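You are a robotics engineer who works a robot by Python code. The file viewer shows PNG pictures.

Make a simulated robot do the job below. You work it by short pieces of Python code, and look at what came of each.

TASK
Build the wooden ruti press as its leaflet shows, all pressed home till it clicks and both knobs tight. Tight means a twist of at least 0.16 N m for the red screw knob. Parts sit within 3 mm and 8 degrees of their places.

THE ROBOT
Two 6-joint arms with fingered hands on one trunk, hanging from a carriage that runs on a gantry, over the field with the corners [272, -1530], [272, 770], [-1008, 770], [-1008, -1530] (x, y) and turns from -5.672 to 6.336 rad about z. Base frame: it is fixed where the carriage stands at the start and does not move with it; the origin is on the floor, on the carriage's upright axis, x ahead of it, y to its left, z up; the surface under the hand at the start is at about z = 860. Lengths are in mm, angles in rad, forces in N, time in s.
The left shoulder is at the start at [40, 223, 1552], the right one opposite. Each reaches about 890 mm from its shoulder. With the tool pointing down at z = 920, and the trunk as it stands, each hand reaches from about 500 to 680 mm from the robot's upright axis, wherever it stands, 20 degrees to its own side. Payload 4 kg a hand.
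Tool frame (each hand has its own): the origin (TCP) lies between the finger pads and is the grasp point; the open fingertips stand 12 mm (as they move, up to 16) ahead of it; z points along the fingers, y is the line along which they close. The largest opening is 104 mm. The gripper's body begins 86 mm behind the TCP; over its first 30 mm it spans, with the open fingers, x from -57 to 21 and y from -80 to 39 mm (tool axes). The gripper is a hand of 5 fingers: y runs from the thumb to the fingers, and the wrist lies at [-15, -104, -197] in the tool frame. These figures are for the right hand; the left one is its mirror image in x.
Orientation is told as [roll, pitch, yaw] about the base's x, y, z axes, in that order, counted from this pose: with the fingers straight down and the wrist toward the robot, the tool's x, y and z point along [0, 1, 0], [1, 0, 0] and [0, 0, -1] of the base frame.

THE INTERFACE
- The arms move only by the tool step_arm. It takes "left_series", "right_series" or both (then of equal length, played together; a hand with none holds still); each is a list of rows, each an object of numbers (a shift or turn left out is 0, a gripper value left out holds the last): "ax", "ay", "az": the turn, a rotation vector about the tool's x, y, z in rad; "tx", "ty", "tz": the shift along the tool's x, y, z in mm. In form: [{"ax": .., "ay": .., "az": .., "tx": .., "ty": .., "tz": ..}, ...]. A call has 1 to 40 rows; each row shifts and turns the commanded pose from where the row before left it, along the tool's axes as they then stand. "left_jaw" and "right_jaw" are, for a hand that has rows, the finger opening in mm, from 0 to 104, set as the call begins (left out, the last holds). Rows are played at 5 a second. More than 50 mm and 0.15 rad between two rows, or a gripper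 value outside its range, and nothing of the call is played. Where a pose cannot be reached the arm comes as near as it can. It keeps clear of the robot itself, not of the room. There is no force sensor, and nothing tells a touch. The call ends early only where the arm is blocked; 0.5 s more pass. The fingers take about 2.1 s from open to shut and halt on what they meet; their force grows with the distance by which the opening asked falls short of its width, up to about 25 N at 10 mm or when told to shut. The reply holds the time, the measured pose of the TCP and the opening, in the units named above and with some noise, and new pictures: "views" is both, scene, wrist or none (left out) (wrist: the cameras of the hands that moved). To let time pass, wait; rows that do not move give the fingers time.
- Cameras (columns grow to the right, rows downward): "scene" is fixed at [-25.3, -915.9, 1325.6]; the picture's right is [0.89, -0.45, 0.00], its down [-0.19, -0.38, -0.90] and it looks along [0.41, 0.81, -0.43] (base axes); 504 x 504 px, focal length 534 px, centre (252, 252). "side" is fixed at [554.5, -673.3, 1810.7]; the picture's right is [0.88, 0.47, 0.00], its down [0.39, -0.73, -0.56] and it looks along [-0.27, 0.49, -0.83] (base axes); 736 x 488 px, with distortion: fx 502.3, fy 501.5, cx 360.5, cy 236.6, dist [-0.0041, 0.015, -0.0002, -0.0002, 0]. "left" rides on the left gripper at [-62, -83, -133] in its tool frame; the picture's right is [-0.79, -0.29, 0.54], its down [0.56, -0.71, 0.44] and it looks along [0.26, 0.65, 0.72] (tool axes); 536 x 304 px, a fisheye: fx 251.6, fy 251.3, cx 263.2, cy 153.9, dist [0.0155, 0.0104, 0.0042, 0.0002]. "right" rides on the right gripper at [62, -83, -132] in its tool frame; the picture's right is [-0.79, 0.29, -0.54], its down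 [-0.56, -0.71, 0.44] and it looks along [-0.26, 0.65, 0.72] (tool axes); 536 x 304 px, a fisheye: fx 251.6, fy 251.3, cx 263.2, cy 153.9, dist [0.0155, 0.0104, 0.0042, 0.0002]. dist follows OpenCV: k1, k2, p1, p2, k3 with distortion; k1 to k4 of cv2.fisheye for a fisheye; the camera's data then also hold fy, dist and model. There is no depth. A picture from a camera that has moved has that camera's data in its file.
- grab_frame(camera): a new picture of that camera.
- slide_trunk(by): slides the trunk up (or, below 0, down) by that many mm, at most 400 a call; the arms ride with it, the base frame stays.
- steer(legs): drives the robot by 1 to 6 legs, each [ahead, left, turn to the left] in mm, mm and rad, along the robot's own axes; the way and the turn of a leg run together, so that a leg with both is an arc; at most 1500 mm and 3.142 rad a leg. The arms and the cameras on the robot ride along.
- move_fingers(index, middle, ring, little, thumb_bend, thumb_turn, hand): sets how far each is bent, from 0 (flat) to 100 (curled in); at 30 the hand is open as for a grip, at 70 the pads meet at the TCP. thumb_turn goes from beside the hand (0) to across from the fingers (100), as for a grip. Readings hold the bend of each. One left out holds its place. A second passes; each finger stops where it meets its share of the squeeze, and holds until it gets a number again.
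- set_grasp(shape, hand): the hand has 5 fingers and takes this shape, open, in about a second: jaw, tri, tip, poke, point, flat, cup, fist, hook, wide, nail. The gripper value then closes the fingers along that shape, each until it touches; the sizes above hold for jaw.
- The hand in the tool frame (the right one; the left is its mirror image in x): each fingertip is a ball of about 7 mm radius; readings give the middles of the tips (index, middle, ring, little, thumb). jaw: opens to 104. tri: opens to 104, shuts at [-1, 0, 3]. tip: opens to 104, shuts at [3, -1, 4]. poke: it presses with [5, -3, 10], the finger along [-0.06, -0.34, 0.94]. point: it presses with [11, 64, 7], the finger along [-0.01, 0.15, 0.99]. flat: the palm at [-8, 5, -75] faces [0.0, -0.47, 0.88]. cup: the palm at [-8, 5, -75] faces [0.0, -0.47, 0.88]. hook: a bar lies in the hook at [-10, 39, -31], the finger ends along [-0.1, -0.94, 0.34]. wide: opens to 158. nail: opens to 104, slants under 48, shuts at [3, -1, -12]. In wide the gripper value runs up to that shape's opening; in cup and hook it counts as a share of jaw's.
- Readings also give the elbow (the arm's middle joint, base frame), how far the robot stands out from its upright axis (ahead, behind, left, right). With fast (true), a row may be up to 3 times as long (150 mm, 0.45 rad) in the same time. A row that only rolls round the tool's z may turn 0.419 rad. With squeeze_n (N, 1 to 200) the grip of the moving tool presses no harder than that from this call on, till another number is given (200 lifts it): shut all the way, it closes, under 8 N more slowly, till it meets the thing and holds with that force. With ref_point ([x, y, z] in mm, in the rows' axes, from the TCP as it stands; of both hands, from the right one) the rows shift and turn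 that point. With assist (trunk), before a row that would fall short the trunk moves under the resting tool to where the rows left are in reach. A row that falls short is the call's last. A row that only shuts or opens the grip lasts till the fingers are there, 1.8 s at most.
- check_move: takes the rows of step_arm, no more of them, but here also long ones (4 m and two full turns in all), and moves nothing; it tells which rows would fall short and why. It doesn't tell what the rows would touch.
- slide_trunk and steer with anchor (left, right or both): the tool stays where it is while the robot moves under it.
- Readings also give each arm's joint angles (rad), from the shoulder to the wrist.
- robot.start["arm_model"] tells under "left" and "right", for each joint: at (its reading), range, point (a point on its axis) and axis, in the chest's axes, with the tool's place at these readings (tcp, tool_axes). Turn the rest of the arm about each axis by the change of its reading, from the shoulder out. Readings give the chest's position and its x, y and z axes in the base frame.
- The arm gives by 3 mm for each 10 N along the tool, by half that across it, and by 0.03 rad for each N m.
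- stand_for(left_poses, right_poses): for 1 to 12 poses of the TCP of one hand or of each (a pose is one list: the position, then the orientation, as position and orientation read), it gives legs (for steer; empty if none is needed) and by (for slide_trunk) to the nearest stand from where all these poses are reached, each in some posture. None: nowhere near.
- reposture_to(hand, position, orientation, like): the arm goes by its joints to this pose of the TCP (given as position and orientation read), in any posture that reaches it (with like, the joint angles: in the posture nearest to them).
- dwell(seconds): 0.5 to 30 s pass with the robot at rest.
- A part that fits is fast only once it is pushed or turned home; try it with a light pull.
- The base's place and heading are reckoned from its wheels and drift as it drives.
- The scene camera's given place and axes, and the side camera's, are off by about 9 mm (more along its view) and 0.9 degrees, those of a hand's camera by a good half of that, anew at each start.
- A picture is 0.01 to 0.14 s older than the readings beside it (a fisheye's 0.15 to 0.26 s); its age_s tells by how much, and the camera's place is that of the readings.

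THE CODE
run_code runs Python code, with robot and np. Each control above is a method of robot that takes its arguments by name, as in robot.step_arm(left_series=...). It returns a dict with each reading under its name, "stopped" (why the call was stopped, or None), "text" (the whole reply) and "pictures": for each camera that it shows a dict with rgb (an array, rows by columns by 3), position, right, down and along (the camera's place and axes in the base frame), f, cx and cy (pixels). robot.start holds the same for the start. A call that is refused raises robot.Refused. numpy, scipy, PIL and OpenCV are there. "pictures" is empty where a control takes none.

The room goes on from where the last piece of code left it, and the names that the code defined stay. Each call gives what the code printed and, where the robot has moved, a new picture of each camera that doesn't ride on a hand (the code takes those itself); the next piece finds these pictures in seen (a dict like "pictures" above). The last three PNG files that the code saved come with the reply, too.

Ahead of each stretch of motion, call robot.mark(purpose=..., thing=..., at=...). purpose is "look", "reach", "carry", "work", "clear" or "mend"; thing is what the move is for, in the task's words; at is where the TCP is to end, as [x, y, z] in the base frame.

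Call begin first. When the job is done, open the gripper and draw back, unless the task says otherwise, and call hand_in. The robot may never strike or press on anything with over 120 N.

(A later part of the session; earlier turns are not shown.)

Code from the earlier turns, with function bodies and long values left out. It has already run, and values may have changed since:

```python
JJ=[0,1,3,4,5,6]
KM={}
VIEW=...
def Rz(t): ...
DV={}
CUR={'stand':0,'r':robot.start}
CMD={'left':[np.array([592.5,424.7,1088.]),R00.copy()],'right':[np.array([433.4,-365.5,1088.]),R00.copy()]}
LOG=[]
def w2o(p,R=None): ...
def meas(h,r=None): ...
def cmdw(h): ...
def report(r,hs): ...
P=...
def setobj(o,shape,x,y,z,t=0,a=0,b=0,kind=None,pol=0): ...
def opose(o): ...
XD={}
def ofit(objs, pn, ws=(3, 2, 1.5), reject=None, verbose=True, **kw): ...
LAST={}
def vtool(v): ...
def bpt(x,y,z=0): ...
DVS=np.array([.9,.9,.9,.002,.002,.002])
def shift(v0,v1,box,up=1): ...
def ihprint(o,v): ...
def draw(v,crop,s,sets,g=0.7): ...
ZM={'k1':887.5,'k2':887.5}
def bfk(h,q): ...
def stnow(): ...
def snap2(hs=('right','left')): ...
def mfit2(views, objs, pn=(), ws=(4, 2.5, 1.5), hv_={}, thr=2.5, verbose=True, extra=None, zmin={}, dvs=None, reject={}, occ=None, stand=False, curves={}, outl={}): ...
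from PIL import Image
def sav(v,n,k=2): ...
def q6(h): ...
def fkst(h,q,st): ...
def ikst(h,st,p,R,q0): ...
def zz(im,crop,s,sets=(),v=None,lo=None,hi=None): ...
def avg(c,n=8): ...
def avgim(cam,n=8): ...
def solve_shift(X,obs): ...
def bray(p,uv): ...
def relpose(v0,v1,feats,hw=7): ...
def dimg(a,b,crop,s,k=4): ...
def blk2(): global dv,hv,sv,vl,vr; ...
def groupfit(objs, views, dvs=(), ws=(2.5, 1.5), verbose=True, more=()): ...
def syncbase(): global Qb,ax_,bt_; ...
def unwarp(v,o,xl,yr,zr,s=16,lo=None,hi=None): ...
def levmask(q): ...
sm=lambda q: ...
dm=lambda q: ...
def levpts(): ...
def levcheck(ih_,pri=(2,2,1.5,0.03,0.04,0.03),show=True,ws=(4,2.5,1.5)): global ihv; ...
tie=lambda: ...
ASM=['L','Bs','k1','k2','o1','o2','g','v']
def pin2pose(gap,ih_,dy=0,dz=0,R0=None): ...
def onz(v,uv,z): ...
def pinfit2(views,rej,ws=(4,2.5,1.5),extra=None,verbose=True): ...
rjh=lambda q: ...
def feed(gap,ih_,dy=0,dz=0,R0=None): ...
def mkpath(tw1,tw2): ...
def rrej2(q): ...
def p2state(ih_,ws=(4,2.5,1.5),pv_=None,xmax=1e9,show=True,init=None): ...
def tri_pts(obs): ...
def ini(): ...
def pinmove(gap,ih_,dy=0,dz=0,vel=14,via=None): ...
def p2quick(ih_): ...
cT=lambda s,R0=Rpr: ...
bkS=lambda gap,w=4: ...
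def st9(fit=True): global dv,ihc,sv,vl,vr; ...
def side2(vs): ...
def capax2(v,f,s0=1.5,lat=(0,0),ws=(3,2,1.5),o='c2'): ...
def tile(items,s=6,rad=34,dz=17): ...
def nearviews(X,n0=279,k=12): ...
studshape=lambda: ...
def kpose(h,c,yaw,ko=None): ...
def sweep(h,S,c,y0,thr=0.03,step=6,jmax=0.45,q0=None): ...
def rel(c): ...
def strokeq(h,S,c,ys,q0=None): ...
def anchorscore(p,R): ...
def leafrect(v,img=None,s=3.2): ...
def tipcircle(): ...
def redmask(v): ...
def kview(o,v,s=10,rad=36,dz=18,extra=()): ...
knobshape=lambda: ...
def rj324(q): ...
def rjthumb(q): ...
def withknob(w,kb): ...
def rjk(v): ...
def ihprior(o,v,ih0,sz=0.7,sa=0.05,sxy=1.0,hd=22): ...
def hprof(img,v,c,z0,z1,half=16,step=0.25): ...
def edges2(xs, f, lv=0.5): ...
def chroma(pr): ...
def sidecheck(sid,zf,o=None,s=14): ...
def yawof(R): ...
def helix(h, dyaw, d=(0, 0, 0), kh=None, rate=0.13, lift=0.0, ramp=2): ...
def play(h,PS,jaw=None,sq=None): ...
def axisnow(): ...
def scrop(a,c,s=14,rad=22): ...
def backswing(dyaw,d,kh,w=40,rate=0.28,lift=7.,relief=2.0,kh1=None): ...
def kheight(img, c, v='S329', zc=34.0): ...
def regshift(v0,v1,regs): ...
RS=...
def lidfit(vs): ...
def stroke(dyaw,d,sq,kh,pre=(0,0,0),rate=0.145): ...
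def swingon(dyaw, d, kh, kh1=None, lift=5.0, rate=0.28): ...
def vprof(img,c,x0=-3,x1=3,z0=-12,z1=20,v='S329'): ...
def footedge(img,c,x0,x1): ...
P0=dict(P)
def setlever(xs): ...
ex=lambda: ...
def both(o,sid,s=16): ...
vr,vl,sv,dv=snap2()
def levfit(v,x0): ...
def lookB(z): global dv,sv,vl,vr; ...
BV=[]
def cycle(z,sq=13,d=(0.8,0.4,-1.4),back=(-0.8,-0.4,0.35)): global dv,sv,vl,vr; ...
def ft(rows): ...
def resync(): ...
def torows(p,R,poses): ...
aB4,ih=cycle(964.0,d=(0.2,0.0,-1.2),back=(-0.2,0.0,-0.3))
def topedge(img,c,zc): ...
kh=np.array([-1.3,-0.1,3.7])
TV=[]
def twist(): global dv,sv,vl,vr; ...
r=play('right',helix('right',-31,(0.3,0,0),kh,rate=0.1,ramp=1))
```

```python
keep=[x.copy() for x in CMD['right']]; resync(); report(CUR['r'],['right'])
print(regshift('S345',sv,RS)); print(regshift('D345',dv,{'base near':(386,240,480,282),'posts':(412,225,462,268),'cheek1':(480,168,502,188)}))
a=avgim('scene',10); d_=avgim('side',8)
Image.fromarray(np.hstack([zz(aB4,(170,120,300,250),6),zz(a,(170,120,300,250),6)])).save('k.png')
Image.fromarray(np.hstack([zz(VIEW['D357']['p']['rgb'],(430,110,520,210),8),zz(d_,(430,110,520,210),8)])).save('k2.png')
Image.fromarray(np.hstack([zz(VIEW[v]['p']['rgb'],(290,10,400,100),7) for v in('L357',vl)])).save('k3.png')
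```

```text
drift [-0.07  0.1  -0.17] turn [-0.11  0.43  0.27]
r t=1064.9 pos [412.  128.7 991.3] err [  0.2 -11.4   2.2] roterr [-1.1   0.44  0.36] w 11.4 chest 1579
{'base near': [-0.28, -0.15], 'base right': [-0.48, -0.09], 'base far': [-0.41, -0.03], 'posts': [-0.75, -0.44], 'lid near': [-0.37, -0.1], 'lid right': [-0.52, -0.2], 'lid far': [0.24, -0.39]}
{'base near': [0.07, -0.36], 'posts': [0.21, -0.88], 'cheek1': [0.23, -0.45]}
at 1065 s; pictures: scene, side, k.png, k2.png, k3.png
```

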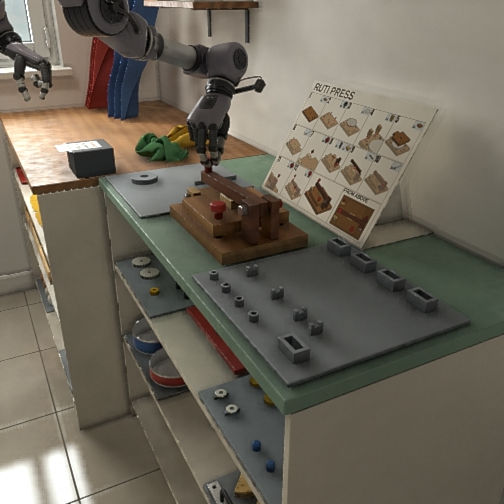

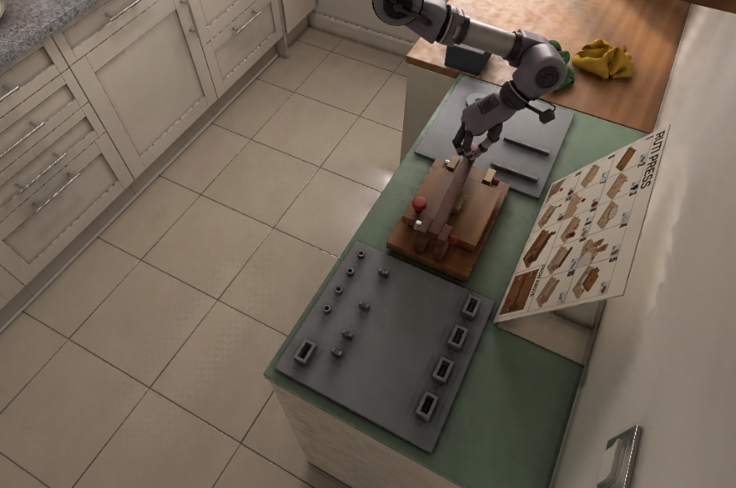

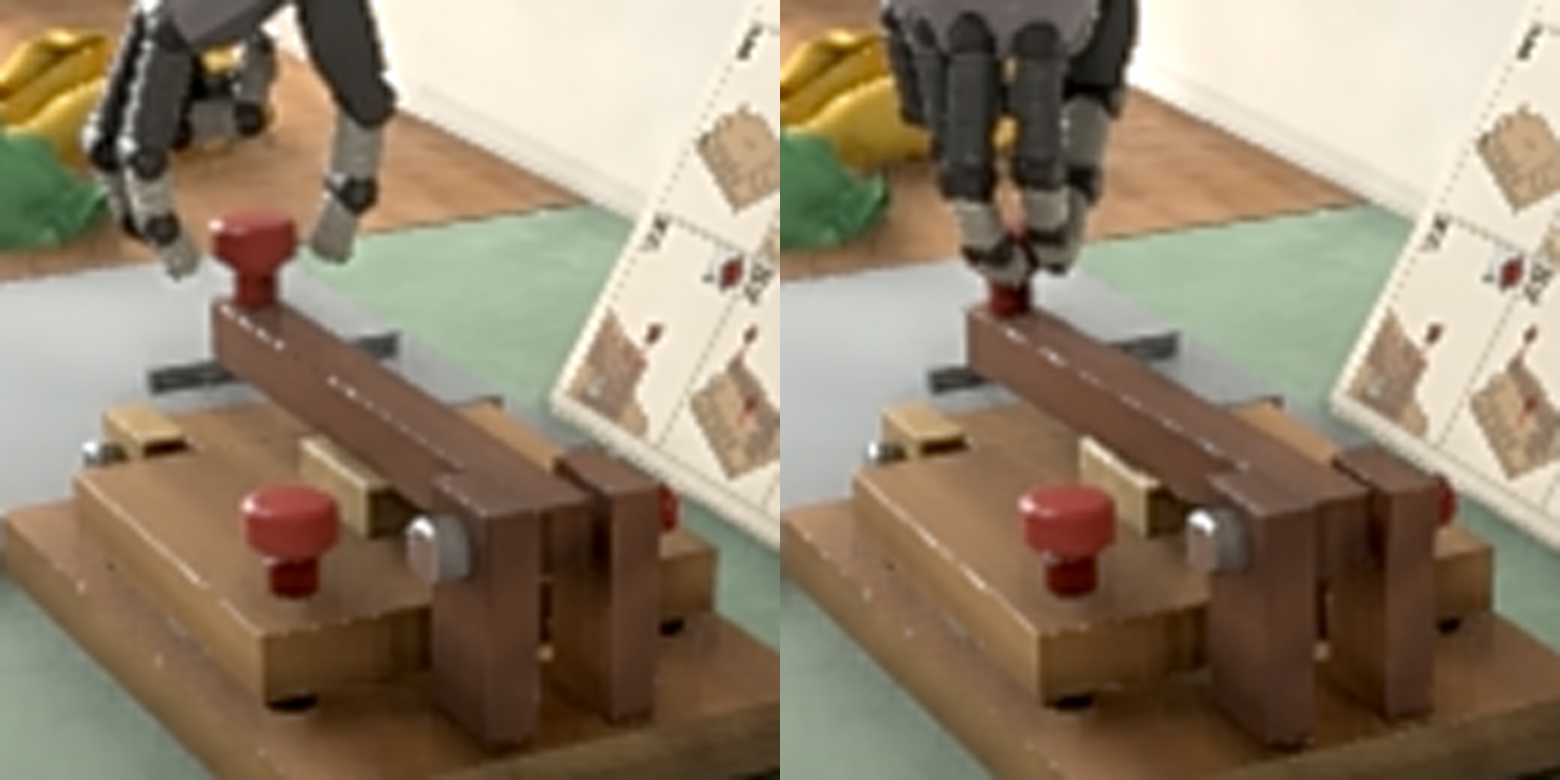

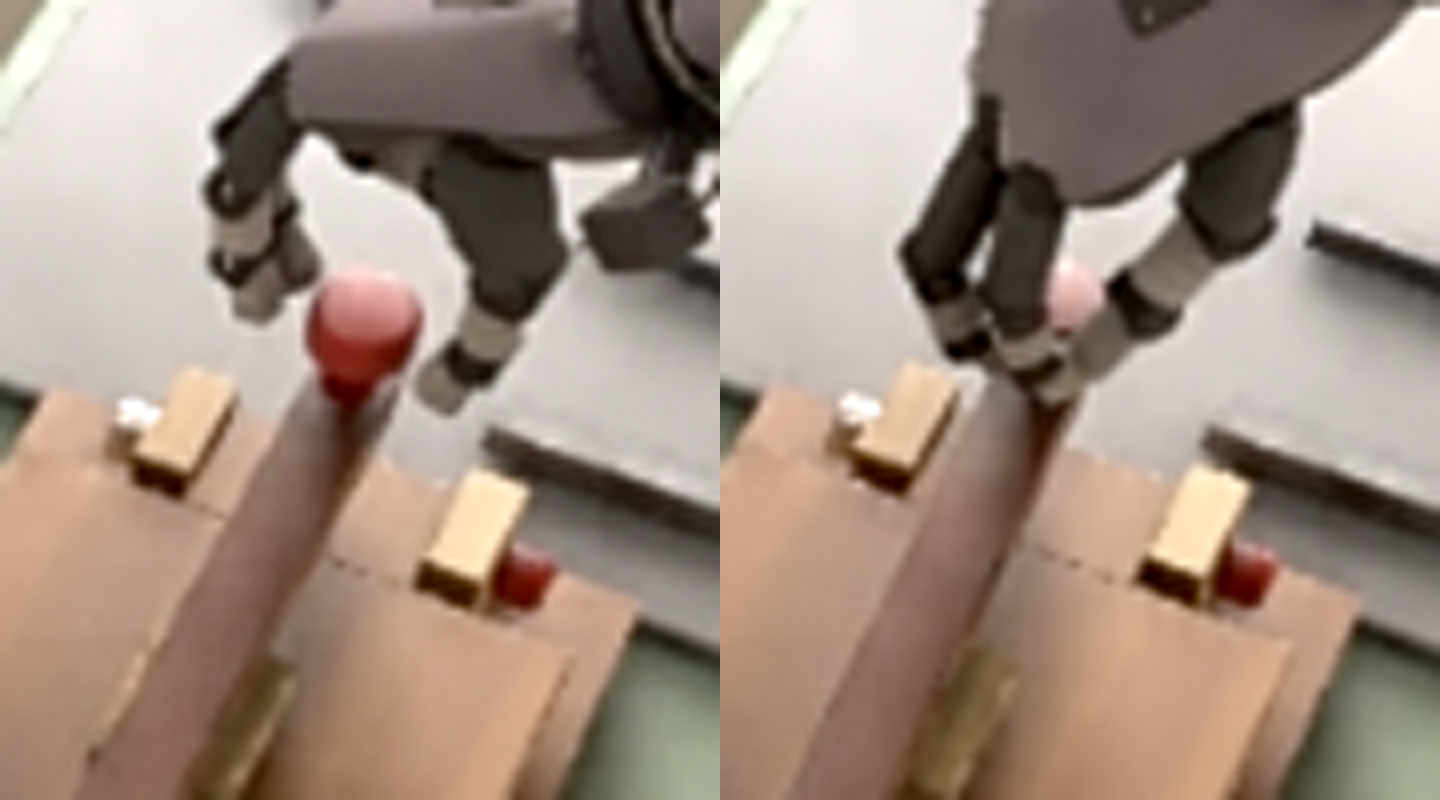

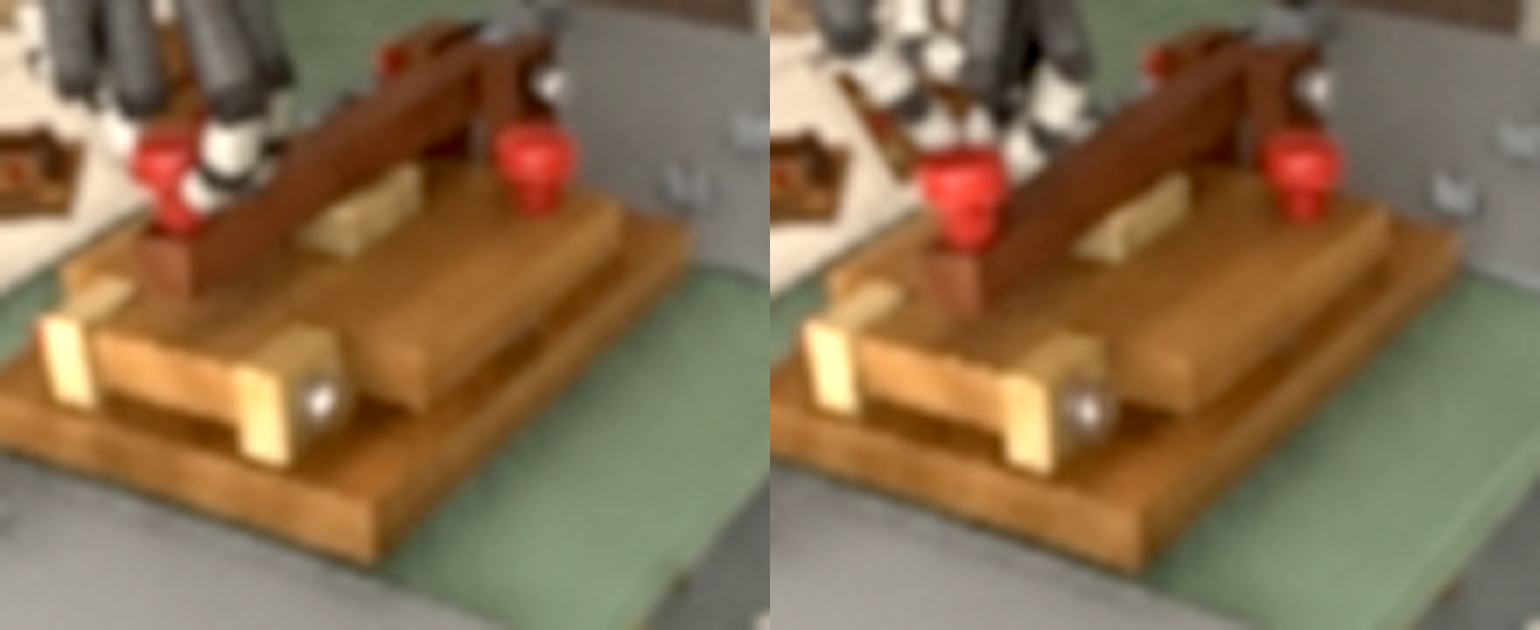

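```python
c,C=cmdw('right')
robot.mark(purpose='mend',thing='red screw knob',at=w2o(c+[-5,0,0],C)[0].round().tolist())
PS=[(c+[-1,-4,0.5],C),(c+[-2,-5,1],C),(c+[-3,-4,1],C),(c+[-4,-2.5,1],C),(c+[-4.5,-1,0.8],Rz(0.06)@C),(c+[-4.5,0,0.5],Rz(0.18)@C),(c+[-4.5,0.5,0.5],Rz(0.30)@C),(c+[-4.5,0.5,0.5],Rz(0.40)@C),(c+[-4.5,0.5,0.5],Rz(0.45)@C)]
r=play('right',PS,jaw=48); axisnow()
vr,vl,sv,dv=snap2(); sav(vr,'h.png')
print(regshift('S345',sv,RS)); print(regshift('D345',dv,{'base near':(386,240,480,282),'posts':(412,225,462,268),'cheek1':(480,168,502,188)}))
a=avgim('scene',10); d_=avgim('side',8)
Image.fromarray(np.hstack([zz(aB4,(170,120,300,250),6),zz(a,(170,120,300,250),6)])).save('k.png')
```

```text
r t=1067.2 pos [407.  140.8 989.7] err [-0.3  0.2  0.1] roterr [-0.39  0.25  0.36] w 48.6 chest 1579
yaw -115 axis meas [405.9 141.4 986. ] cmd [406.2 141.2 985.9] tips [[8.2, 31.0, 3.8], [-10.8, 32.1, 4.4], [-0.2, -31.9, 3.1]] q [ 0.38 -0.02  0.93 -0.41 -1.83  2.48]
{'base near': [-0.26, -0.12], 'base right': [-0.54, -0.11], 'base far': [-0.44, -0.01], 'posts': [-0.77, -0.32], 'lid near': [-0.44, -0.1], 'lid right': [-0.48, -0.1], 'lid far': [0.08, -0.4]}
{'base near': [0.09, -0.37], 'posts': [0.19, -0.69], 'cheek1': [0.22, -0.44]}
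at 1067 s; pictures: scene, side, h.png, k.png
```

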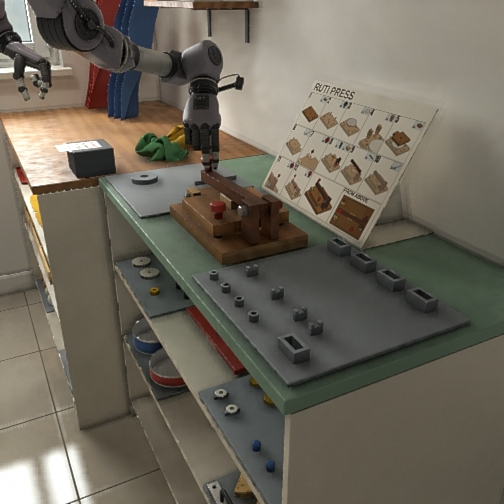

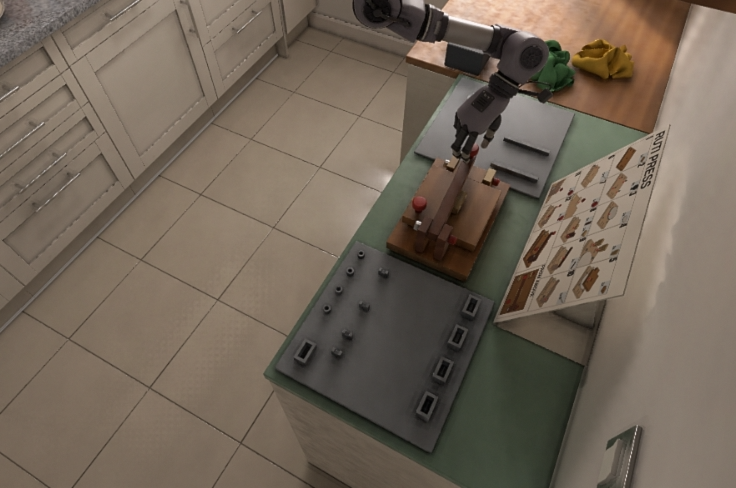

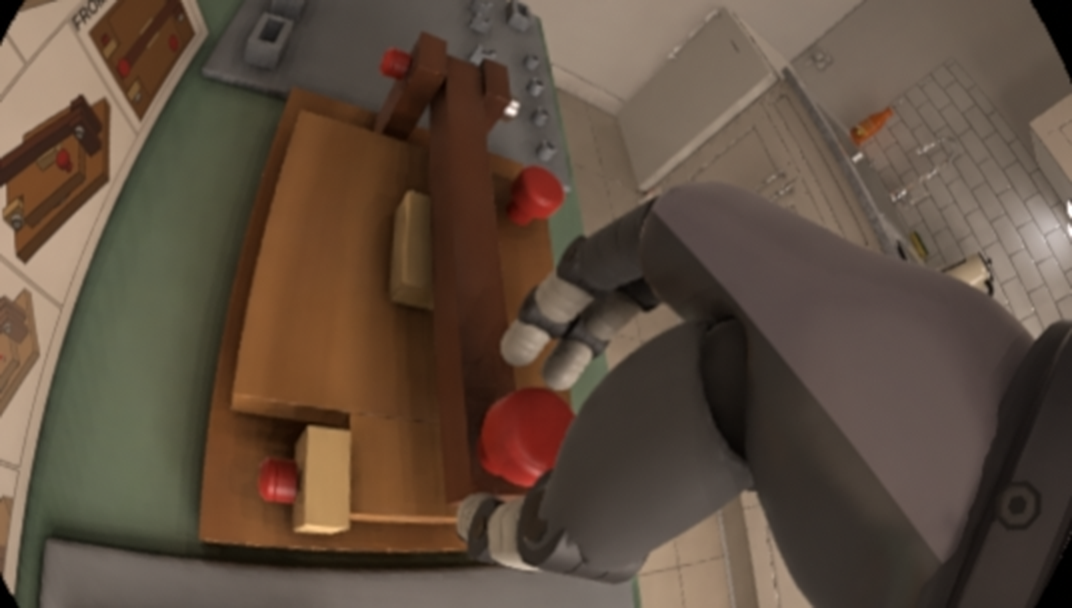

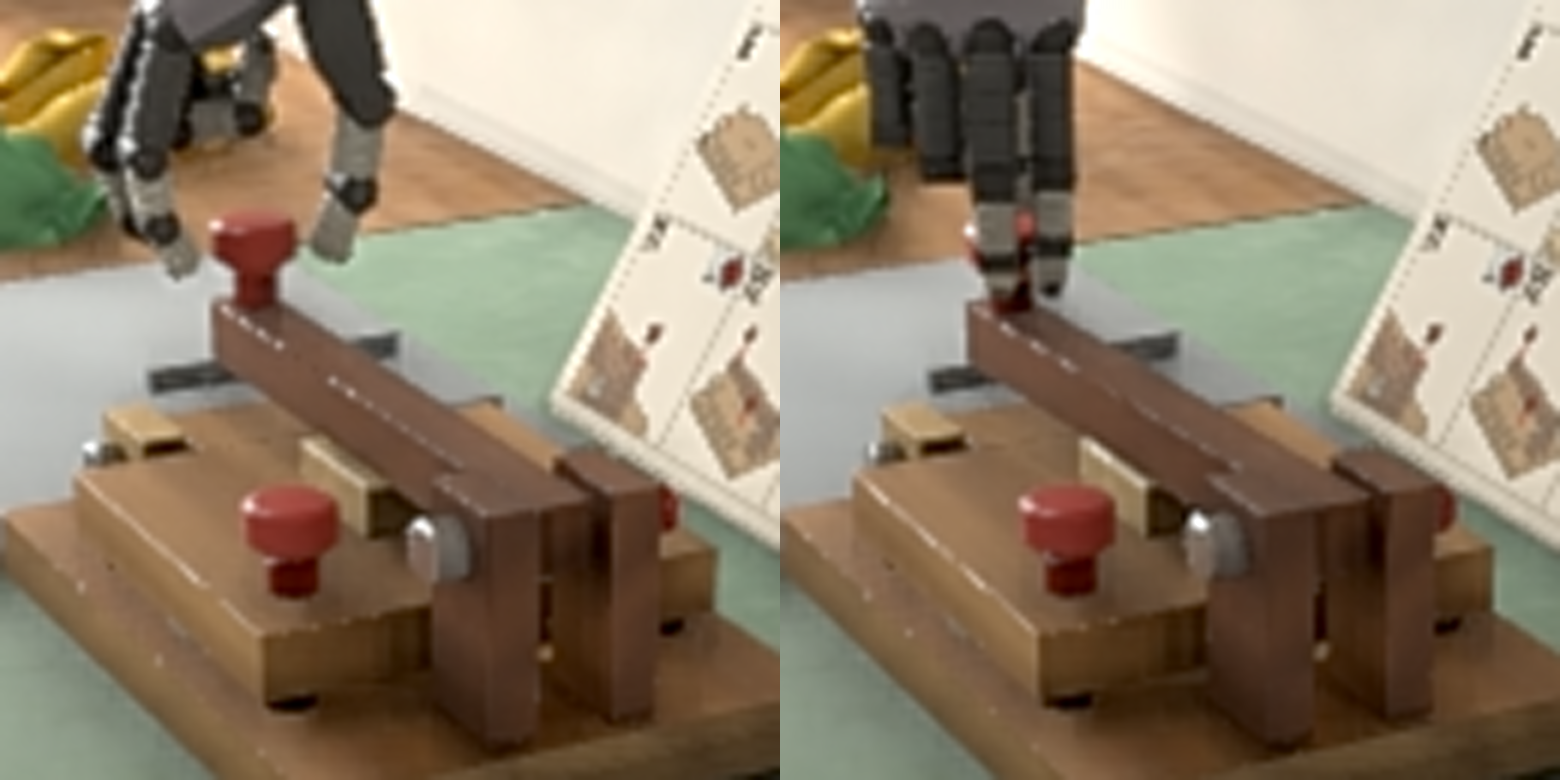

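```python
RP={'o1 top':(240,196,258,212),'o1 foot':(240,232,272,248),'o2 top':(270,193,286,206),'o2 foot':(270,228,284,243),'pin head':(236,204,250,219),'base near':(215,250,235,268),'base right':(298,229,312,250),'base far':(166,203,176,217)}
VIEW['Sa']={'p':{'rgb':aB4}}; VIEW['Sb']={'p':{'rgb':a}}; print(regshift('Sa','Sb',RP)); del VIEW['Sa'],VIEW['Sb']
Image.fromarray(np.hstack([zz(aB4,(230,188,292,252),12),zz(a,(230,188,292,252),12)])).save('k.png')
P.update({k:P0[k] for k in P0 if k[:2] in('v.',)}); P['L.x'],P['L.t'],P['g.x']=408.8,0.002,408.3
for o in ASM: P[o+'.y']+=1.3; P[o+'.x']-=0.35
syncbase(); setlever(399.5); DV[vr]=np.array([-2.3,-0.8,0,0,0,0.])
ex2=lambda:np.array([((opose('v')[0]+opose('v')[1]@[0,-113.5,0])[0]-409.8)/1.0,((opose('L')[0]+opose('L')[1]@[0,114,0])[0]-408.0)/0.7])
mfit2([vr],ASM,['v.x','v.t','L.x','L.t','g.x','o1.z','o2.z','o1.x','o2.x'],ws=(4,3,2,1.5),hv_={'right':vr,'left':vl},zmin=ZM,reject={vr:rjk(vr)},extra=ex2)
c,Q_=opose('v'); s_=c+Q_@[0,110.2,24]; print('stud by lever',s_.round(1),'nominal',bpt(0,109,76).round(1),'pin',(c+Q_@[0,-113.5,0]).round(1))
Image.fromarray(draw(vr,(80,0,320,304),4,[(XD[k][0]()[0],(0,255,255)) for k,*_ in LAST[vr]])).save('k2.png')
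setobj('Kb',knobshape,s_[0],s_[1],963); ofit({'Kb':[vr]},['Kb.x','Kb.y'],ws=(6,4,2,1.5),reject={vr:lambda q:q[0]>284-(q[1]-200)*0.42},verbose=False); ih=ihprint('Kb',vr)
```

```text
{'o1 top': [-0.83, -0.7], 'o1 foot': [-0.41, -0.35], 'o2 top': [-0.26, -0.08], 'o2 foot': [-0.85, -0.3], 'pin head': [-0.66, -0.66], 'base near': [-0.2, -0.11], 'base right': [-0.57, -0.07], 'base far': [-0.27, 0.01]}
n 871 med px 0.18 v.x=404.0(0.092) v.t=0.049(0.00086) L.x=408.6(0.07) L.t=-0.000746(0.00091) g.x=407.4(0.13) o1.z=887.7(0.28) o2.z=886.9(0.28) o1.x=388.4(0.21) o2.x=432.1(0.13)
{'L@R363': 247, 'Bs@R363': 277, 'k1@R363': 68, 'o1@R363': 30, 'o2@R363': 67, 'g@R363': 33, 'v@R363': 132} {'R363': [-2.3, -1.5, -0.5]}
stud by lever [398.6 141.  963. ] nominal [408.  141.4 963.2] pin [409.6 -82.5 939. ]
in hand [-6.  -0.5 25.5] pose [399.  141.1 963. ] [0. 0. 0.]
at 1067 s; pictures: k.png, k2.png
```

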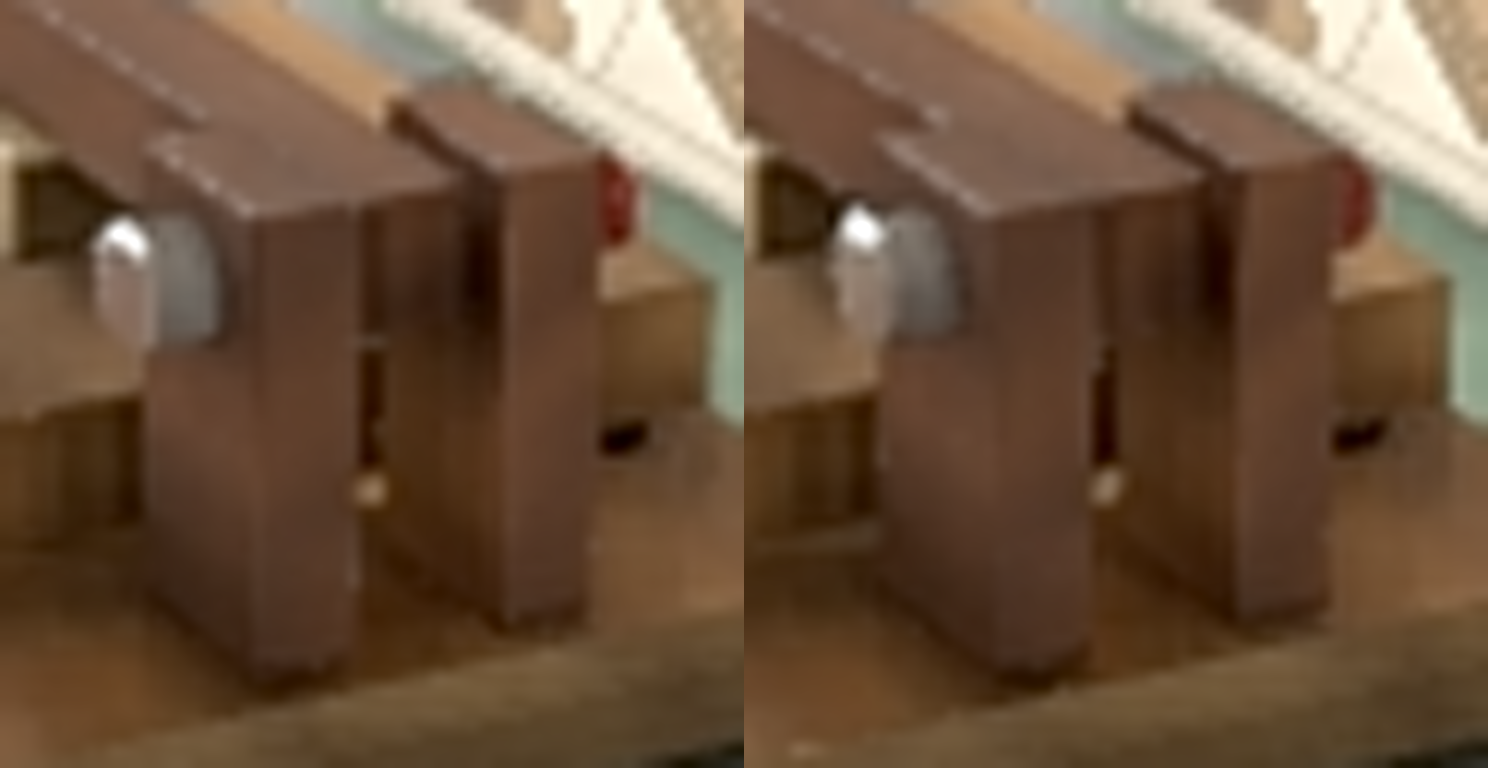

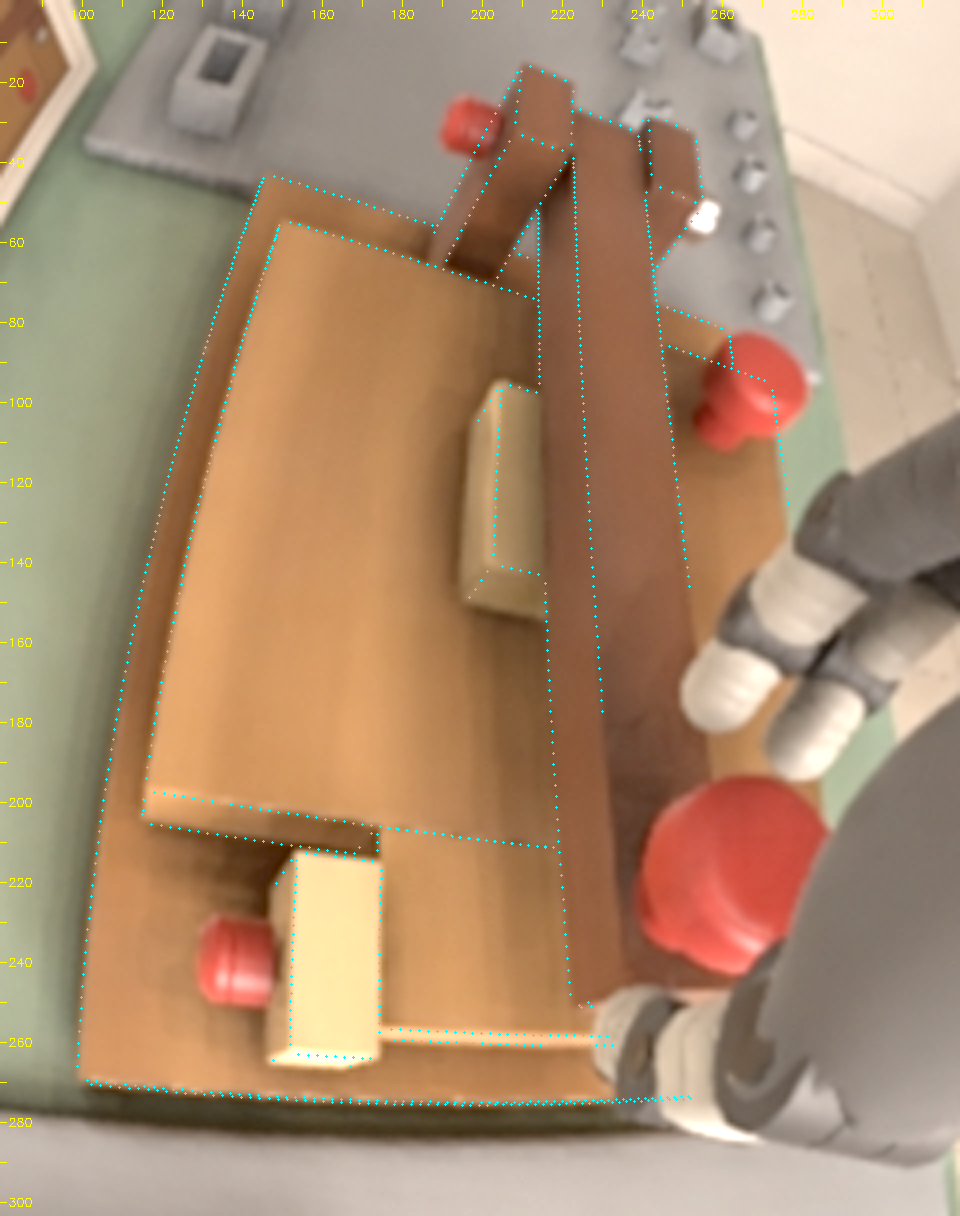

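```python
for o in('o1','o2'): P[o+'.z']=P['Bs.z']
kh=np.array([-1.0,0.0,3.7]); c,C=cmdw('right'); d=C@np.r_[ih[0][:2]-kh[:2],0]+[0,0,1.8]; print(d)
robot.mark(purpose='mend',thing='red screw knob',at=w2o(c+d+[9.5,0,0],C)[0].round().tolist())
r=play('right',[(c+d*0.5,C),(c+d*1.1,C)],jaw=36)
c,C=cmdw('right')
r=play('right',[(c,C),(c,C)]+[(c+np.array([9.8,0,0.3])*f,C) for f in(0.12,0.35,0.62,0.86,1)],jaw=0,sq=20); axisnow()
vr,vl,sv,dv=snap2(); vG=vr
def levfit(v,x0,show=True):
    setlever(x0); DV[v]=np.array([-2.3,-1.2,0,0,0,0.])
    mfit2([v],ASM,['v.x','v.t'],ws=(4,3,2,1.5),hv_={'right':v,'left':vl},zmin=ZM,reject={v:rjk(v)},extra=ex2,verbose=show)
    c,Q_=opose('v'); s_=c+Q_@[0,110.2,24]; print('stud by lever',s_.round(1),'nominal',bpt(0,109,76).round(1))
    if show: Image.fromarray(draw(v,(80,0,320,304),3,[(XD[k][0]()[0],(0,255,255)) for k,*_ in LAST[v]])).save('k.png')
    return s_
s_=levfit(vr,408)
```

```text
[-4.263  2.597  1.8  ]
r t=1068.0 pos [401.8 142.9 991.7] err [-0.8 -0.4  0.1] roterr [-0.39  0.25  0.24] w 38.1 chest 1579
r t=1070.3 pos [411.4 142.7 991.8] err [-1.  -0.7 -0.1] roterr [-0.37  0.43 -0.04] w 22.5 chest 1579
yaw -115 axis meas [410.5 143.1 988.1] cmd [411.6 143.8 988.2] tips [[6.5, 18.9, 3.9], [-10.1, 19.2, 3.5], [0.3, -18.4, 3.0]] q [ 0.4  -0.02  0.9  -0.41 -1.83  2.49]
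n 954 med px 0.20 v.x=407.6(0.075) v.t=0.0101(0.00074)
{'L@R364': 311, 'Bs@R364': 299, 'k1@R364': 66, 'k2@R364': 9, 'o1@R364': 27, 'o2@R364': 64, 'g@R364': 30, 'v@R364': 138} {'R364': [-3.5, -2.0, -0.4]}
stud by lever [406.5 141.1 963. ] nominal [408.  141.4 963.2]
at 1070 s; pictures: scene, side, k.png
```

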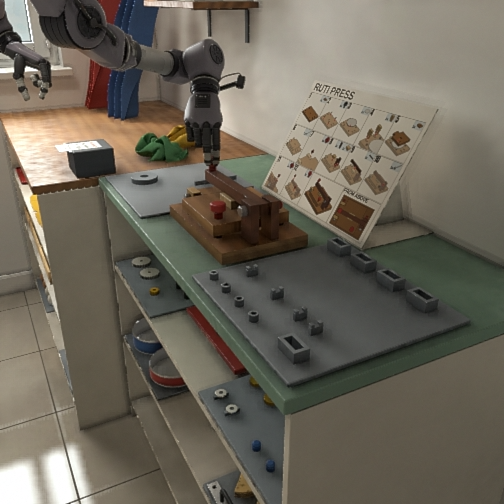

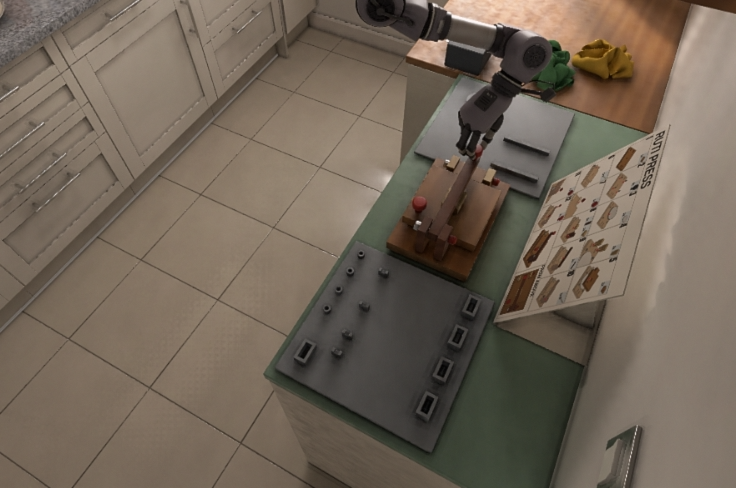

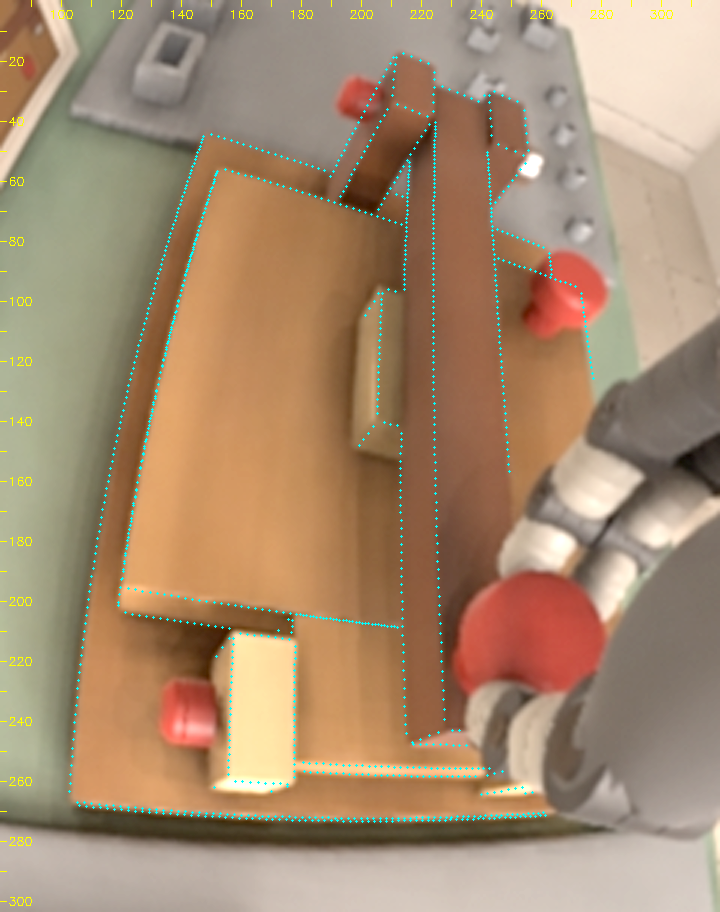

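```python
print(DVS)
TW=[]
def twist2(ref,tbox=(242,232,268,258),ibox=(255,163,280,186),new=True):
    global vr,vl,sv,dv
    if new: vr,vl,sv,dv=snap2()
    v=vr; t=shift(ref,v,tbox)[:2]; i=shift(ref,v,ibox)[:2]
    Mx=np.array([[0.79,0.56],[-0.29,0.71]]).T; tx=np.linalg.solve(Mx,t)*0.62; ix=np.linalg.solve(Mx,i)*0.68
    DV[v]=DV[ref].copy(); mfit2([v],['Bs','k1','k2','o1','o2'],[],ws=(3,2,1.5),hv_={'right':v,'left':vl},zmin=ZM,occ=ASM,reject={v:rjk(v)},verbose=False)
    wr=lambda x:(x+180)%360-180; yc=yawof(cmdw('right')[1]); qm=q6('right'); qc,E=ikst('right',stnow(),*cmdw('right'),qm)
    row=dict(v=v,thumb=tx.round(2),index=ix.round(1),lagcam=round(wr(yawof(vtool(v)[1])-yc),2),lagq=round(wr(yawof(fkst('right',qm,stnow())[1])-yc),2),lagread=round(wr(yawof(meas('right')[1])-yc),2),dq=np.round((qm-qc)*1000).astype(int)); TW.append(row); print(row); return row
twist2(vG,new=False)
robot.mark(purpose='work',thing='red screw knob',at=w2o(*cmdw('right'))[0].round().tolist())
for k in range(3):
    r=play('right',helix('right',-3.5,(0.9,0,0),kh,rate=0.07,ramp=1)); row=twist2(vG)
    if r['right_gripper_width']<20.5 or row['thumb'][0]>4.6: break
Image.fromarray(np.hstack([zz(VIEW[t['v']]['p']['rgb'],(215,160,305,270),4) for t in TW])).save('k2.png'); axisnow()
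```

```text
[0.9   0.9   0.9   0.002 0.002 0.002]
{'v': 'R364', 'thumb': array([0., 0.]), 'index': array([0., 0.]), 'lagcam': np.float64(0.23), 'lagq': np.float64(0.05), 'lagread': np.float64(-0.04), 'dq': array([  8,  -1, -18,  -4,   2,   2])}
r t=1070.9 pos [412.7 142.9 991.3] err [-0.6 -0.5 -0.6] roterr [-0.5   0.27  0.31] w 22.0 chest 1579
{'v': 'R365', 'thumb': array([ 0.39, -0.17]), 'index': array([0. , 0.1]), 'lagcam': np.float64(1.19), 'lagq': np.float64(0.3), 'lagread': np.float64(0.31), 'dq': array([  8,  -2, -19,  -8,   3,  -1])}
r t=1071.6 pos [414.3 141.6 992.6] err [ 0.1 -1.7  0.7] roterr [-0.24  0.15  0.54] w 22.0 chest 1579
{'v': 'R366', 'thumb': array([ 1.88, -0.4 ]), 'index': array([0.1, 0.4]), 'lagcam': np.float64(0.7), 'lagq': np.float64(0.52), 'lagread': np.float64(0.54), 'dq': array([ 3, -1, -8, -6,  3, -7])}
r t=1072.3 pos [415.6 142.8 991.6] err [ 0.6 -0.5 -0.3] roterr [-0.09  0.56  0.54] w 21.8 chest 1579
{'v': 'R367', 'thumb': array([ 2.17, -0.58]), 'index': array([0.1, 0.5]), 'lagcam': np.float64(1.54), 'lagq': np.float64(0.54), 'lagread': np.float64(0.55), 'dq': array([ 10,   0, -21,  -3,   5,  -9])}
yaw -125 axis meas [414.8 143.3 987.9] cmd [414.3 143.8 988.2] tips [[7.1, 17.4, 4.4], [-10.1, 19.2, 3.5], [-2.8, -19.0, 2.4]] q [ 0.47  0.    0.82 -0.3  -1.87  2.64]
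at 1072 s; pictures: scene, side, k2.png
```

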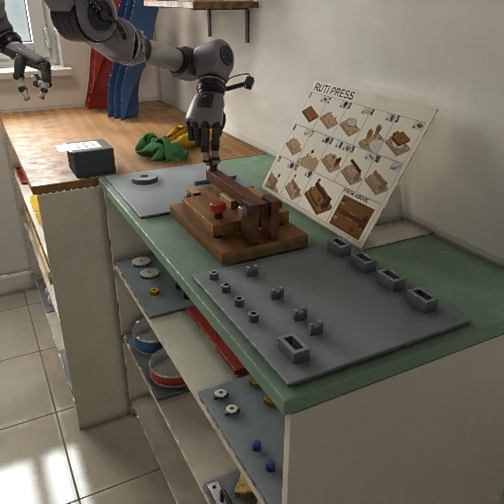

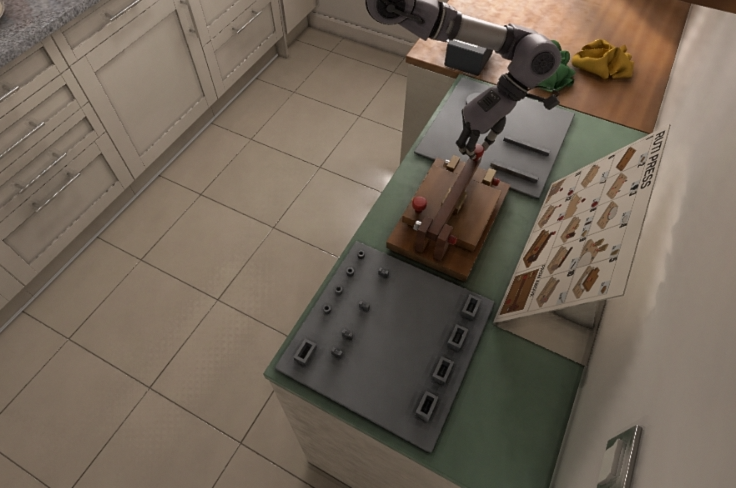

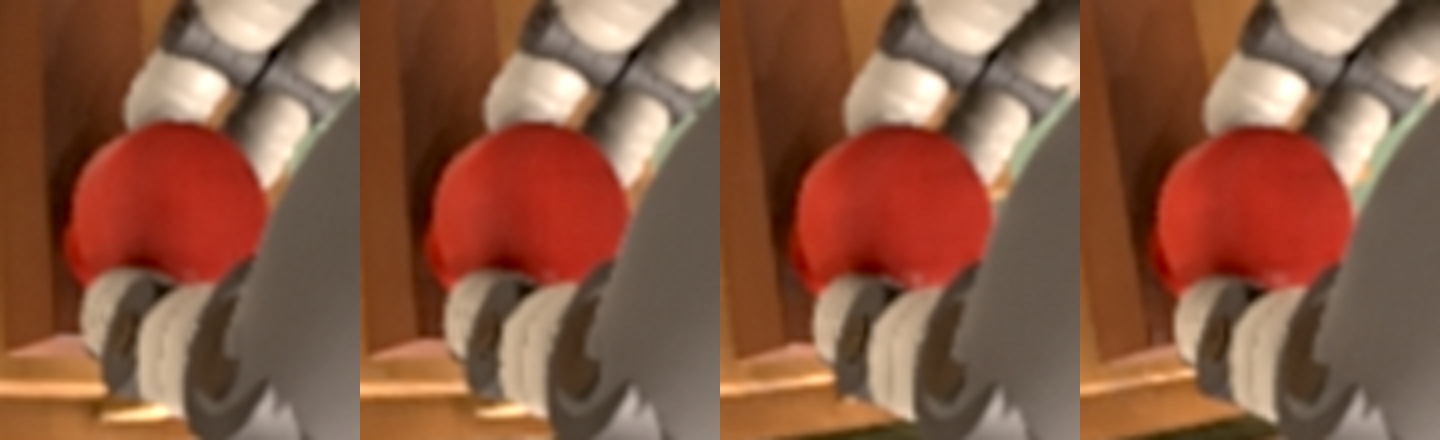

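```python
row=twist2(vG)
Mx=np.array([[0.79,0.56],[-0.29,0.71]]).T
for v in('R329','R331','R334','R336','R339','R340','R342','R343','R344','R350','R352','R354','R356','R358','R359','R360','R364','R365','R366','R367',vr):
    t=shift('R356',v,(242,234,268,260))[:2]; print(v,(np.linalg.solve(Mx,t)*0.62).round(1),'age',VIEW[v]['p'].get('age_s'))
st=stnow()
def jac(q):
    pp,RR,ax,pt=bfk('right',q[None]); Q_=Rz(st[2]); ax=ax[0]@Q_.T; pt=pt[0]@Q_.T; tip=Q_@(pp[0]+RR[0]@[-2,0,4])
    return np.c_[np.cross(ax,tip-pt)/1000,ax]   # rows: joints; columns: F(N), M(Nm)
qa=np.array([0.515,0.044,0.764,-0.122,-1.909,2.885]); print(jac(qa).round(3)); print(jac(q6('right')).round(3))
m=KM['right']; q0=np.array(robot.start['arm_model']['right']['at'])[JJ]; st_=st; st=(0,0,0,0); print(jac(q0).round(3)); st=st_
print([ (round(l['clock'],1),l['right_joint angles'],l['chest position']) for l in LOG if abs(l['clock']-1064.9)<0.05 or abs(l['clock']-1046.2)<0.05 or abs(l['clock']-1063.1)<0.05])
```

```text
{'v': 'R368', 'thumb': array([ 2.15, -0.5 ]), 'index': array([0.2, 0.5]), 'lagcam': np.float64(1.54), 'lagq': np.float64(0.54), 'lagread': np.float64(0.55), 'dq': array([ 10,   0, -21,  -3,   5,  -9])}
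R329 [-1.4 -2.1] age 0.195
R331 [-1.1 -1.2] age 0.171
R334 [-0.3 -0.8] age 0.169
R336 [ 0.  -0.6] age 0.184
R339 [-0.1 -0.3] age 0.18
R340 [-0.2 -0.3] age 0.201
R342 [ 2.  -0.9] age 0.199
R343 [ 1.5 -1.3] age 0.201
R344 [ 0.2 -0.3] age 0.168
R350 [ 0.2 -0.1] age 0.177
R352 [-0.1 -0.4] age 0.193
R354 [-0.9 -0.6] age 0.176
R356 [0. 0.] age 0.176
R358 [-0.9 -0.5] age 0.171
R359 [-0.3  0.1] age 0.19
R360 [ 3.3 -1.4] age 0.192
R364 [-0.7 -0.3] age 0.2
R365 [-0.2 -0.5] age 0.201
R366 [ 1. -1.] age 0.185
R367 [ 1.3 -1.9] age 0.186
R368 [ 1.3 -2. ] age 0.186
[[ 0.53   0.266  0.384  0.448 -0.894  0.   ]
 [ 0.261 -0.658  0.107 -0.778 -0.39  -0.493]
 [ 0.279  0.14   0.19   0.428 -0.903  0.038]
 [-0.114  0.179 -0.097  0.87   0.4   -0.287]
 [ 0.188  0.08  -0.099  0.454 -0.877  0.154]
 [ 0.016 -0.036  0.008 -0.468 -0.383 -0.797]]
[[ 0.529  0.265  0.388  0.448 -0.894  0.   ]
 [ 0.265 -0.653  0.11  -0.798 -0.4   -0.451]
 [ 0.267  0.134  0.206  0.446 -0.895  0.004]
 [-0.118  0.163 -0.116  0.86   0.427 -0.279]
 [ 0.191  0.085 -0.088  0.499 -0.818  0.286]
 [ 0.025 -0.03   0.008 -0.353 -0.493 -0.795]]
[[ 0.468  0.     0.393  0.    -1.     0.   ]
 [ 0.025 -0.393  0.142 -0.985  0.     0.173]
 [ 0.142  0.175  0.383  0.069 -0.917  0.392]
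 [-0.022  0.212 -0.066  0.96   0.168  0.225]
 [ 0.196  0.041  0.105  0.147 -0.983  0.11 ]
 [ 0.01   0.038  0.008  0.602  0.    -0.799]]
[(1046.2, [0.515, 0.044, 0.0, 0.764, -0.122, -1.909, 2.885], [-126.1, 260.5, 1579.1]), (1063.1, [0.37, -0.024, 0.0, 0.937, -0.466, -1.805, 2.402], [-124.1, 259.0, 1580.2]), (1064.9, [0.515, 0.052, 0.0, 0.756, -0.129, -1.913, 2.876], [-125.0, 259.4, 1579.0]), (1064.9, [0.515, 0.052, 0.0, 0.756, -0.129, -1.913, 2.876], [-125.0, 259.4, 1579.0])]
at 1072 s; pictures: none, as the robot has not moved
```

```python
print(regshift('S364',sv,RS))
Image.fromarray(np.vstack([VIEW[v]['p']['rgb'] for v in('R364','R368')])).resize((1072,1216),Image.LANCZOS).save('h.png')
```

```text
{'base near': [-0.0, -0.0], 'base right': [-0.01, 0.0], 'base far': [0.02, 0.01], 'posts': [-0.04, 0.04], 'lid near': [-0.02, 0.0], 'lid right': [-0.0, -0.01], 'lid far': [0.01, -0.03]}
at 1072 s; pictures: h.png
```

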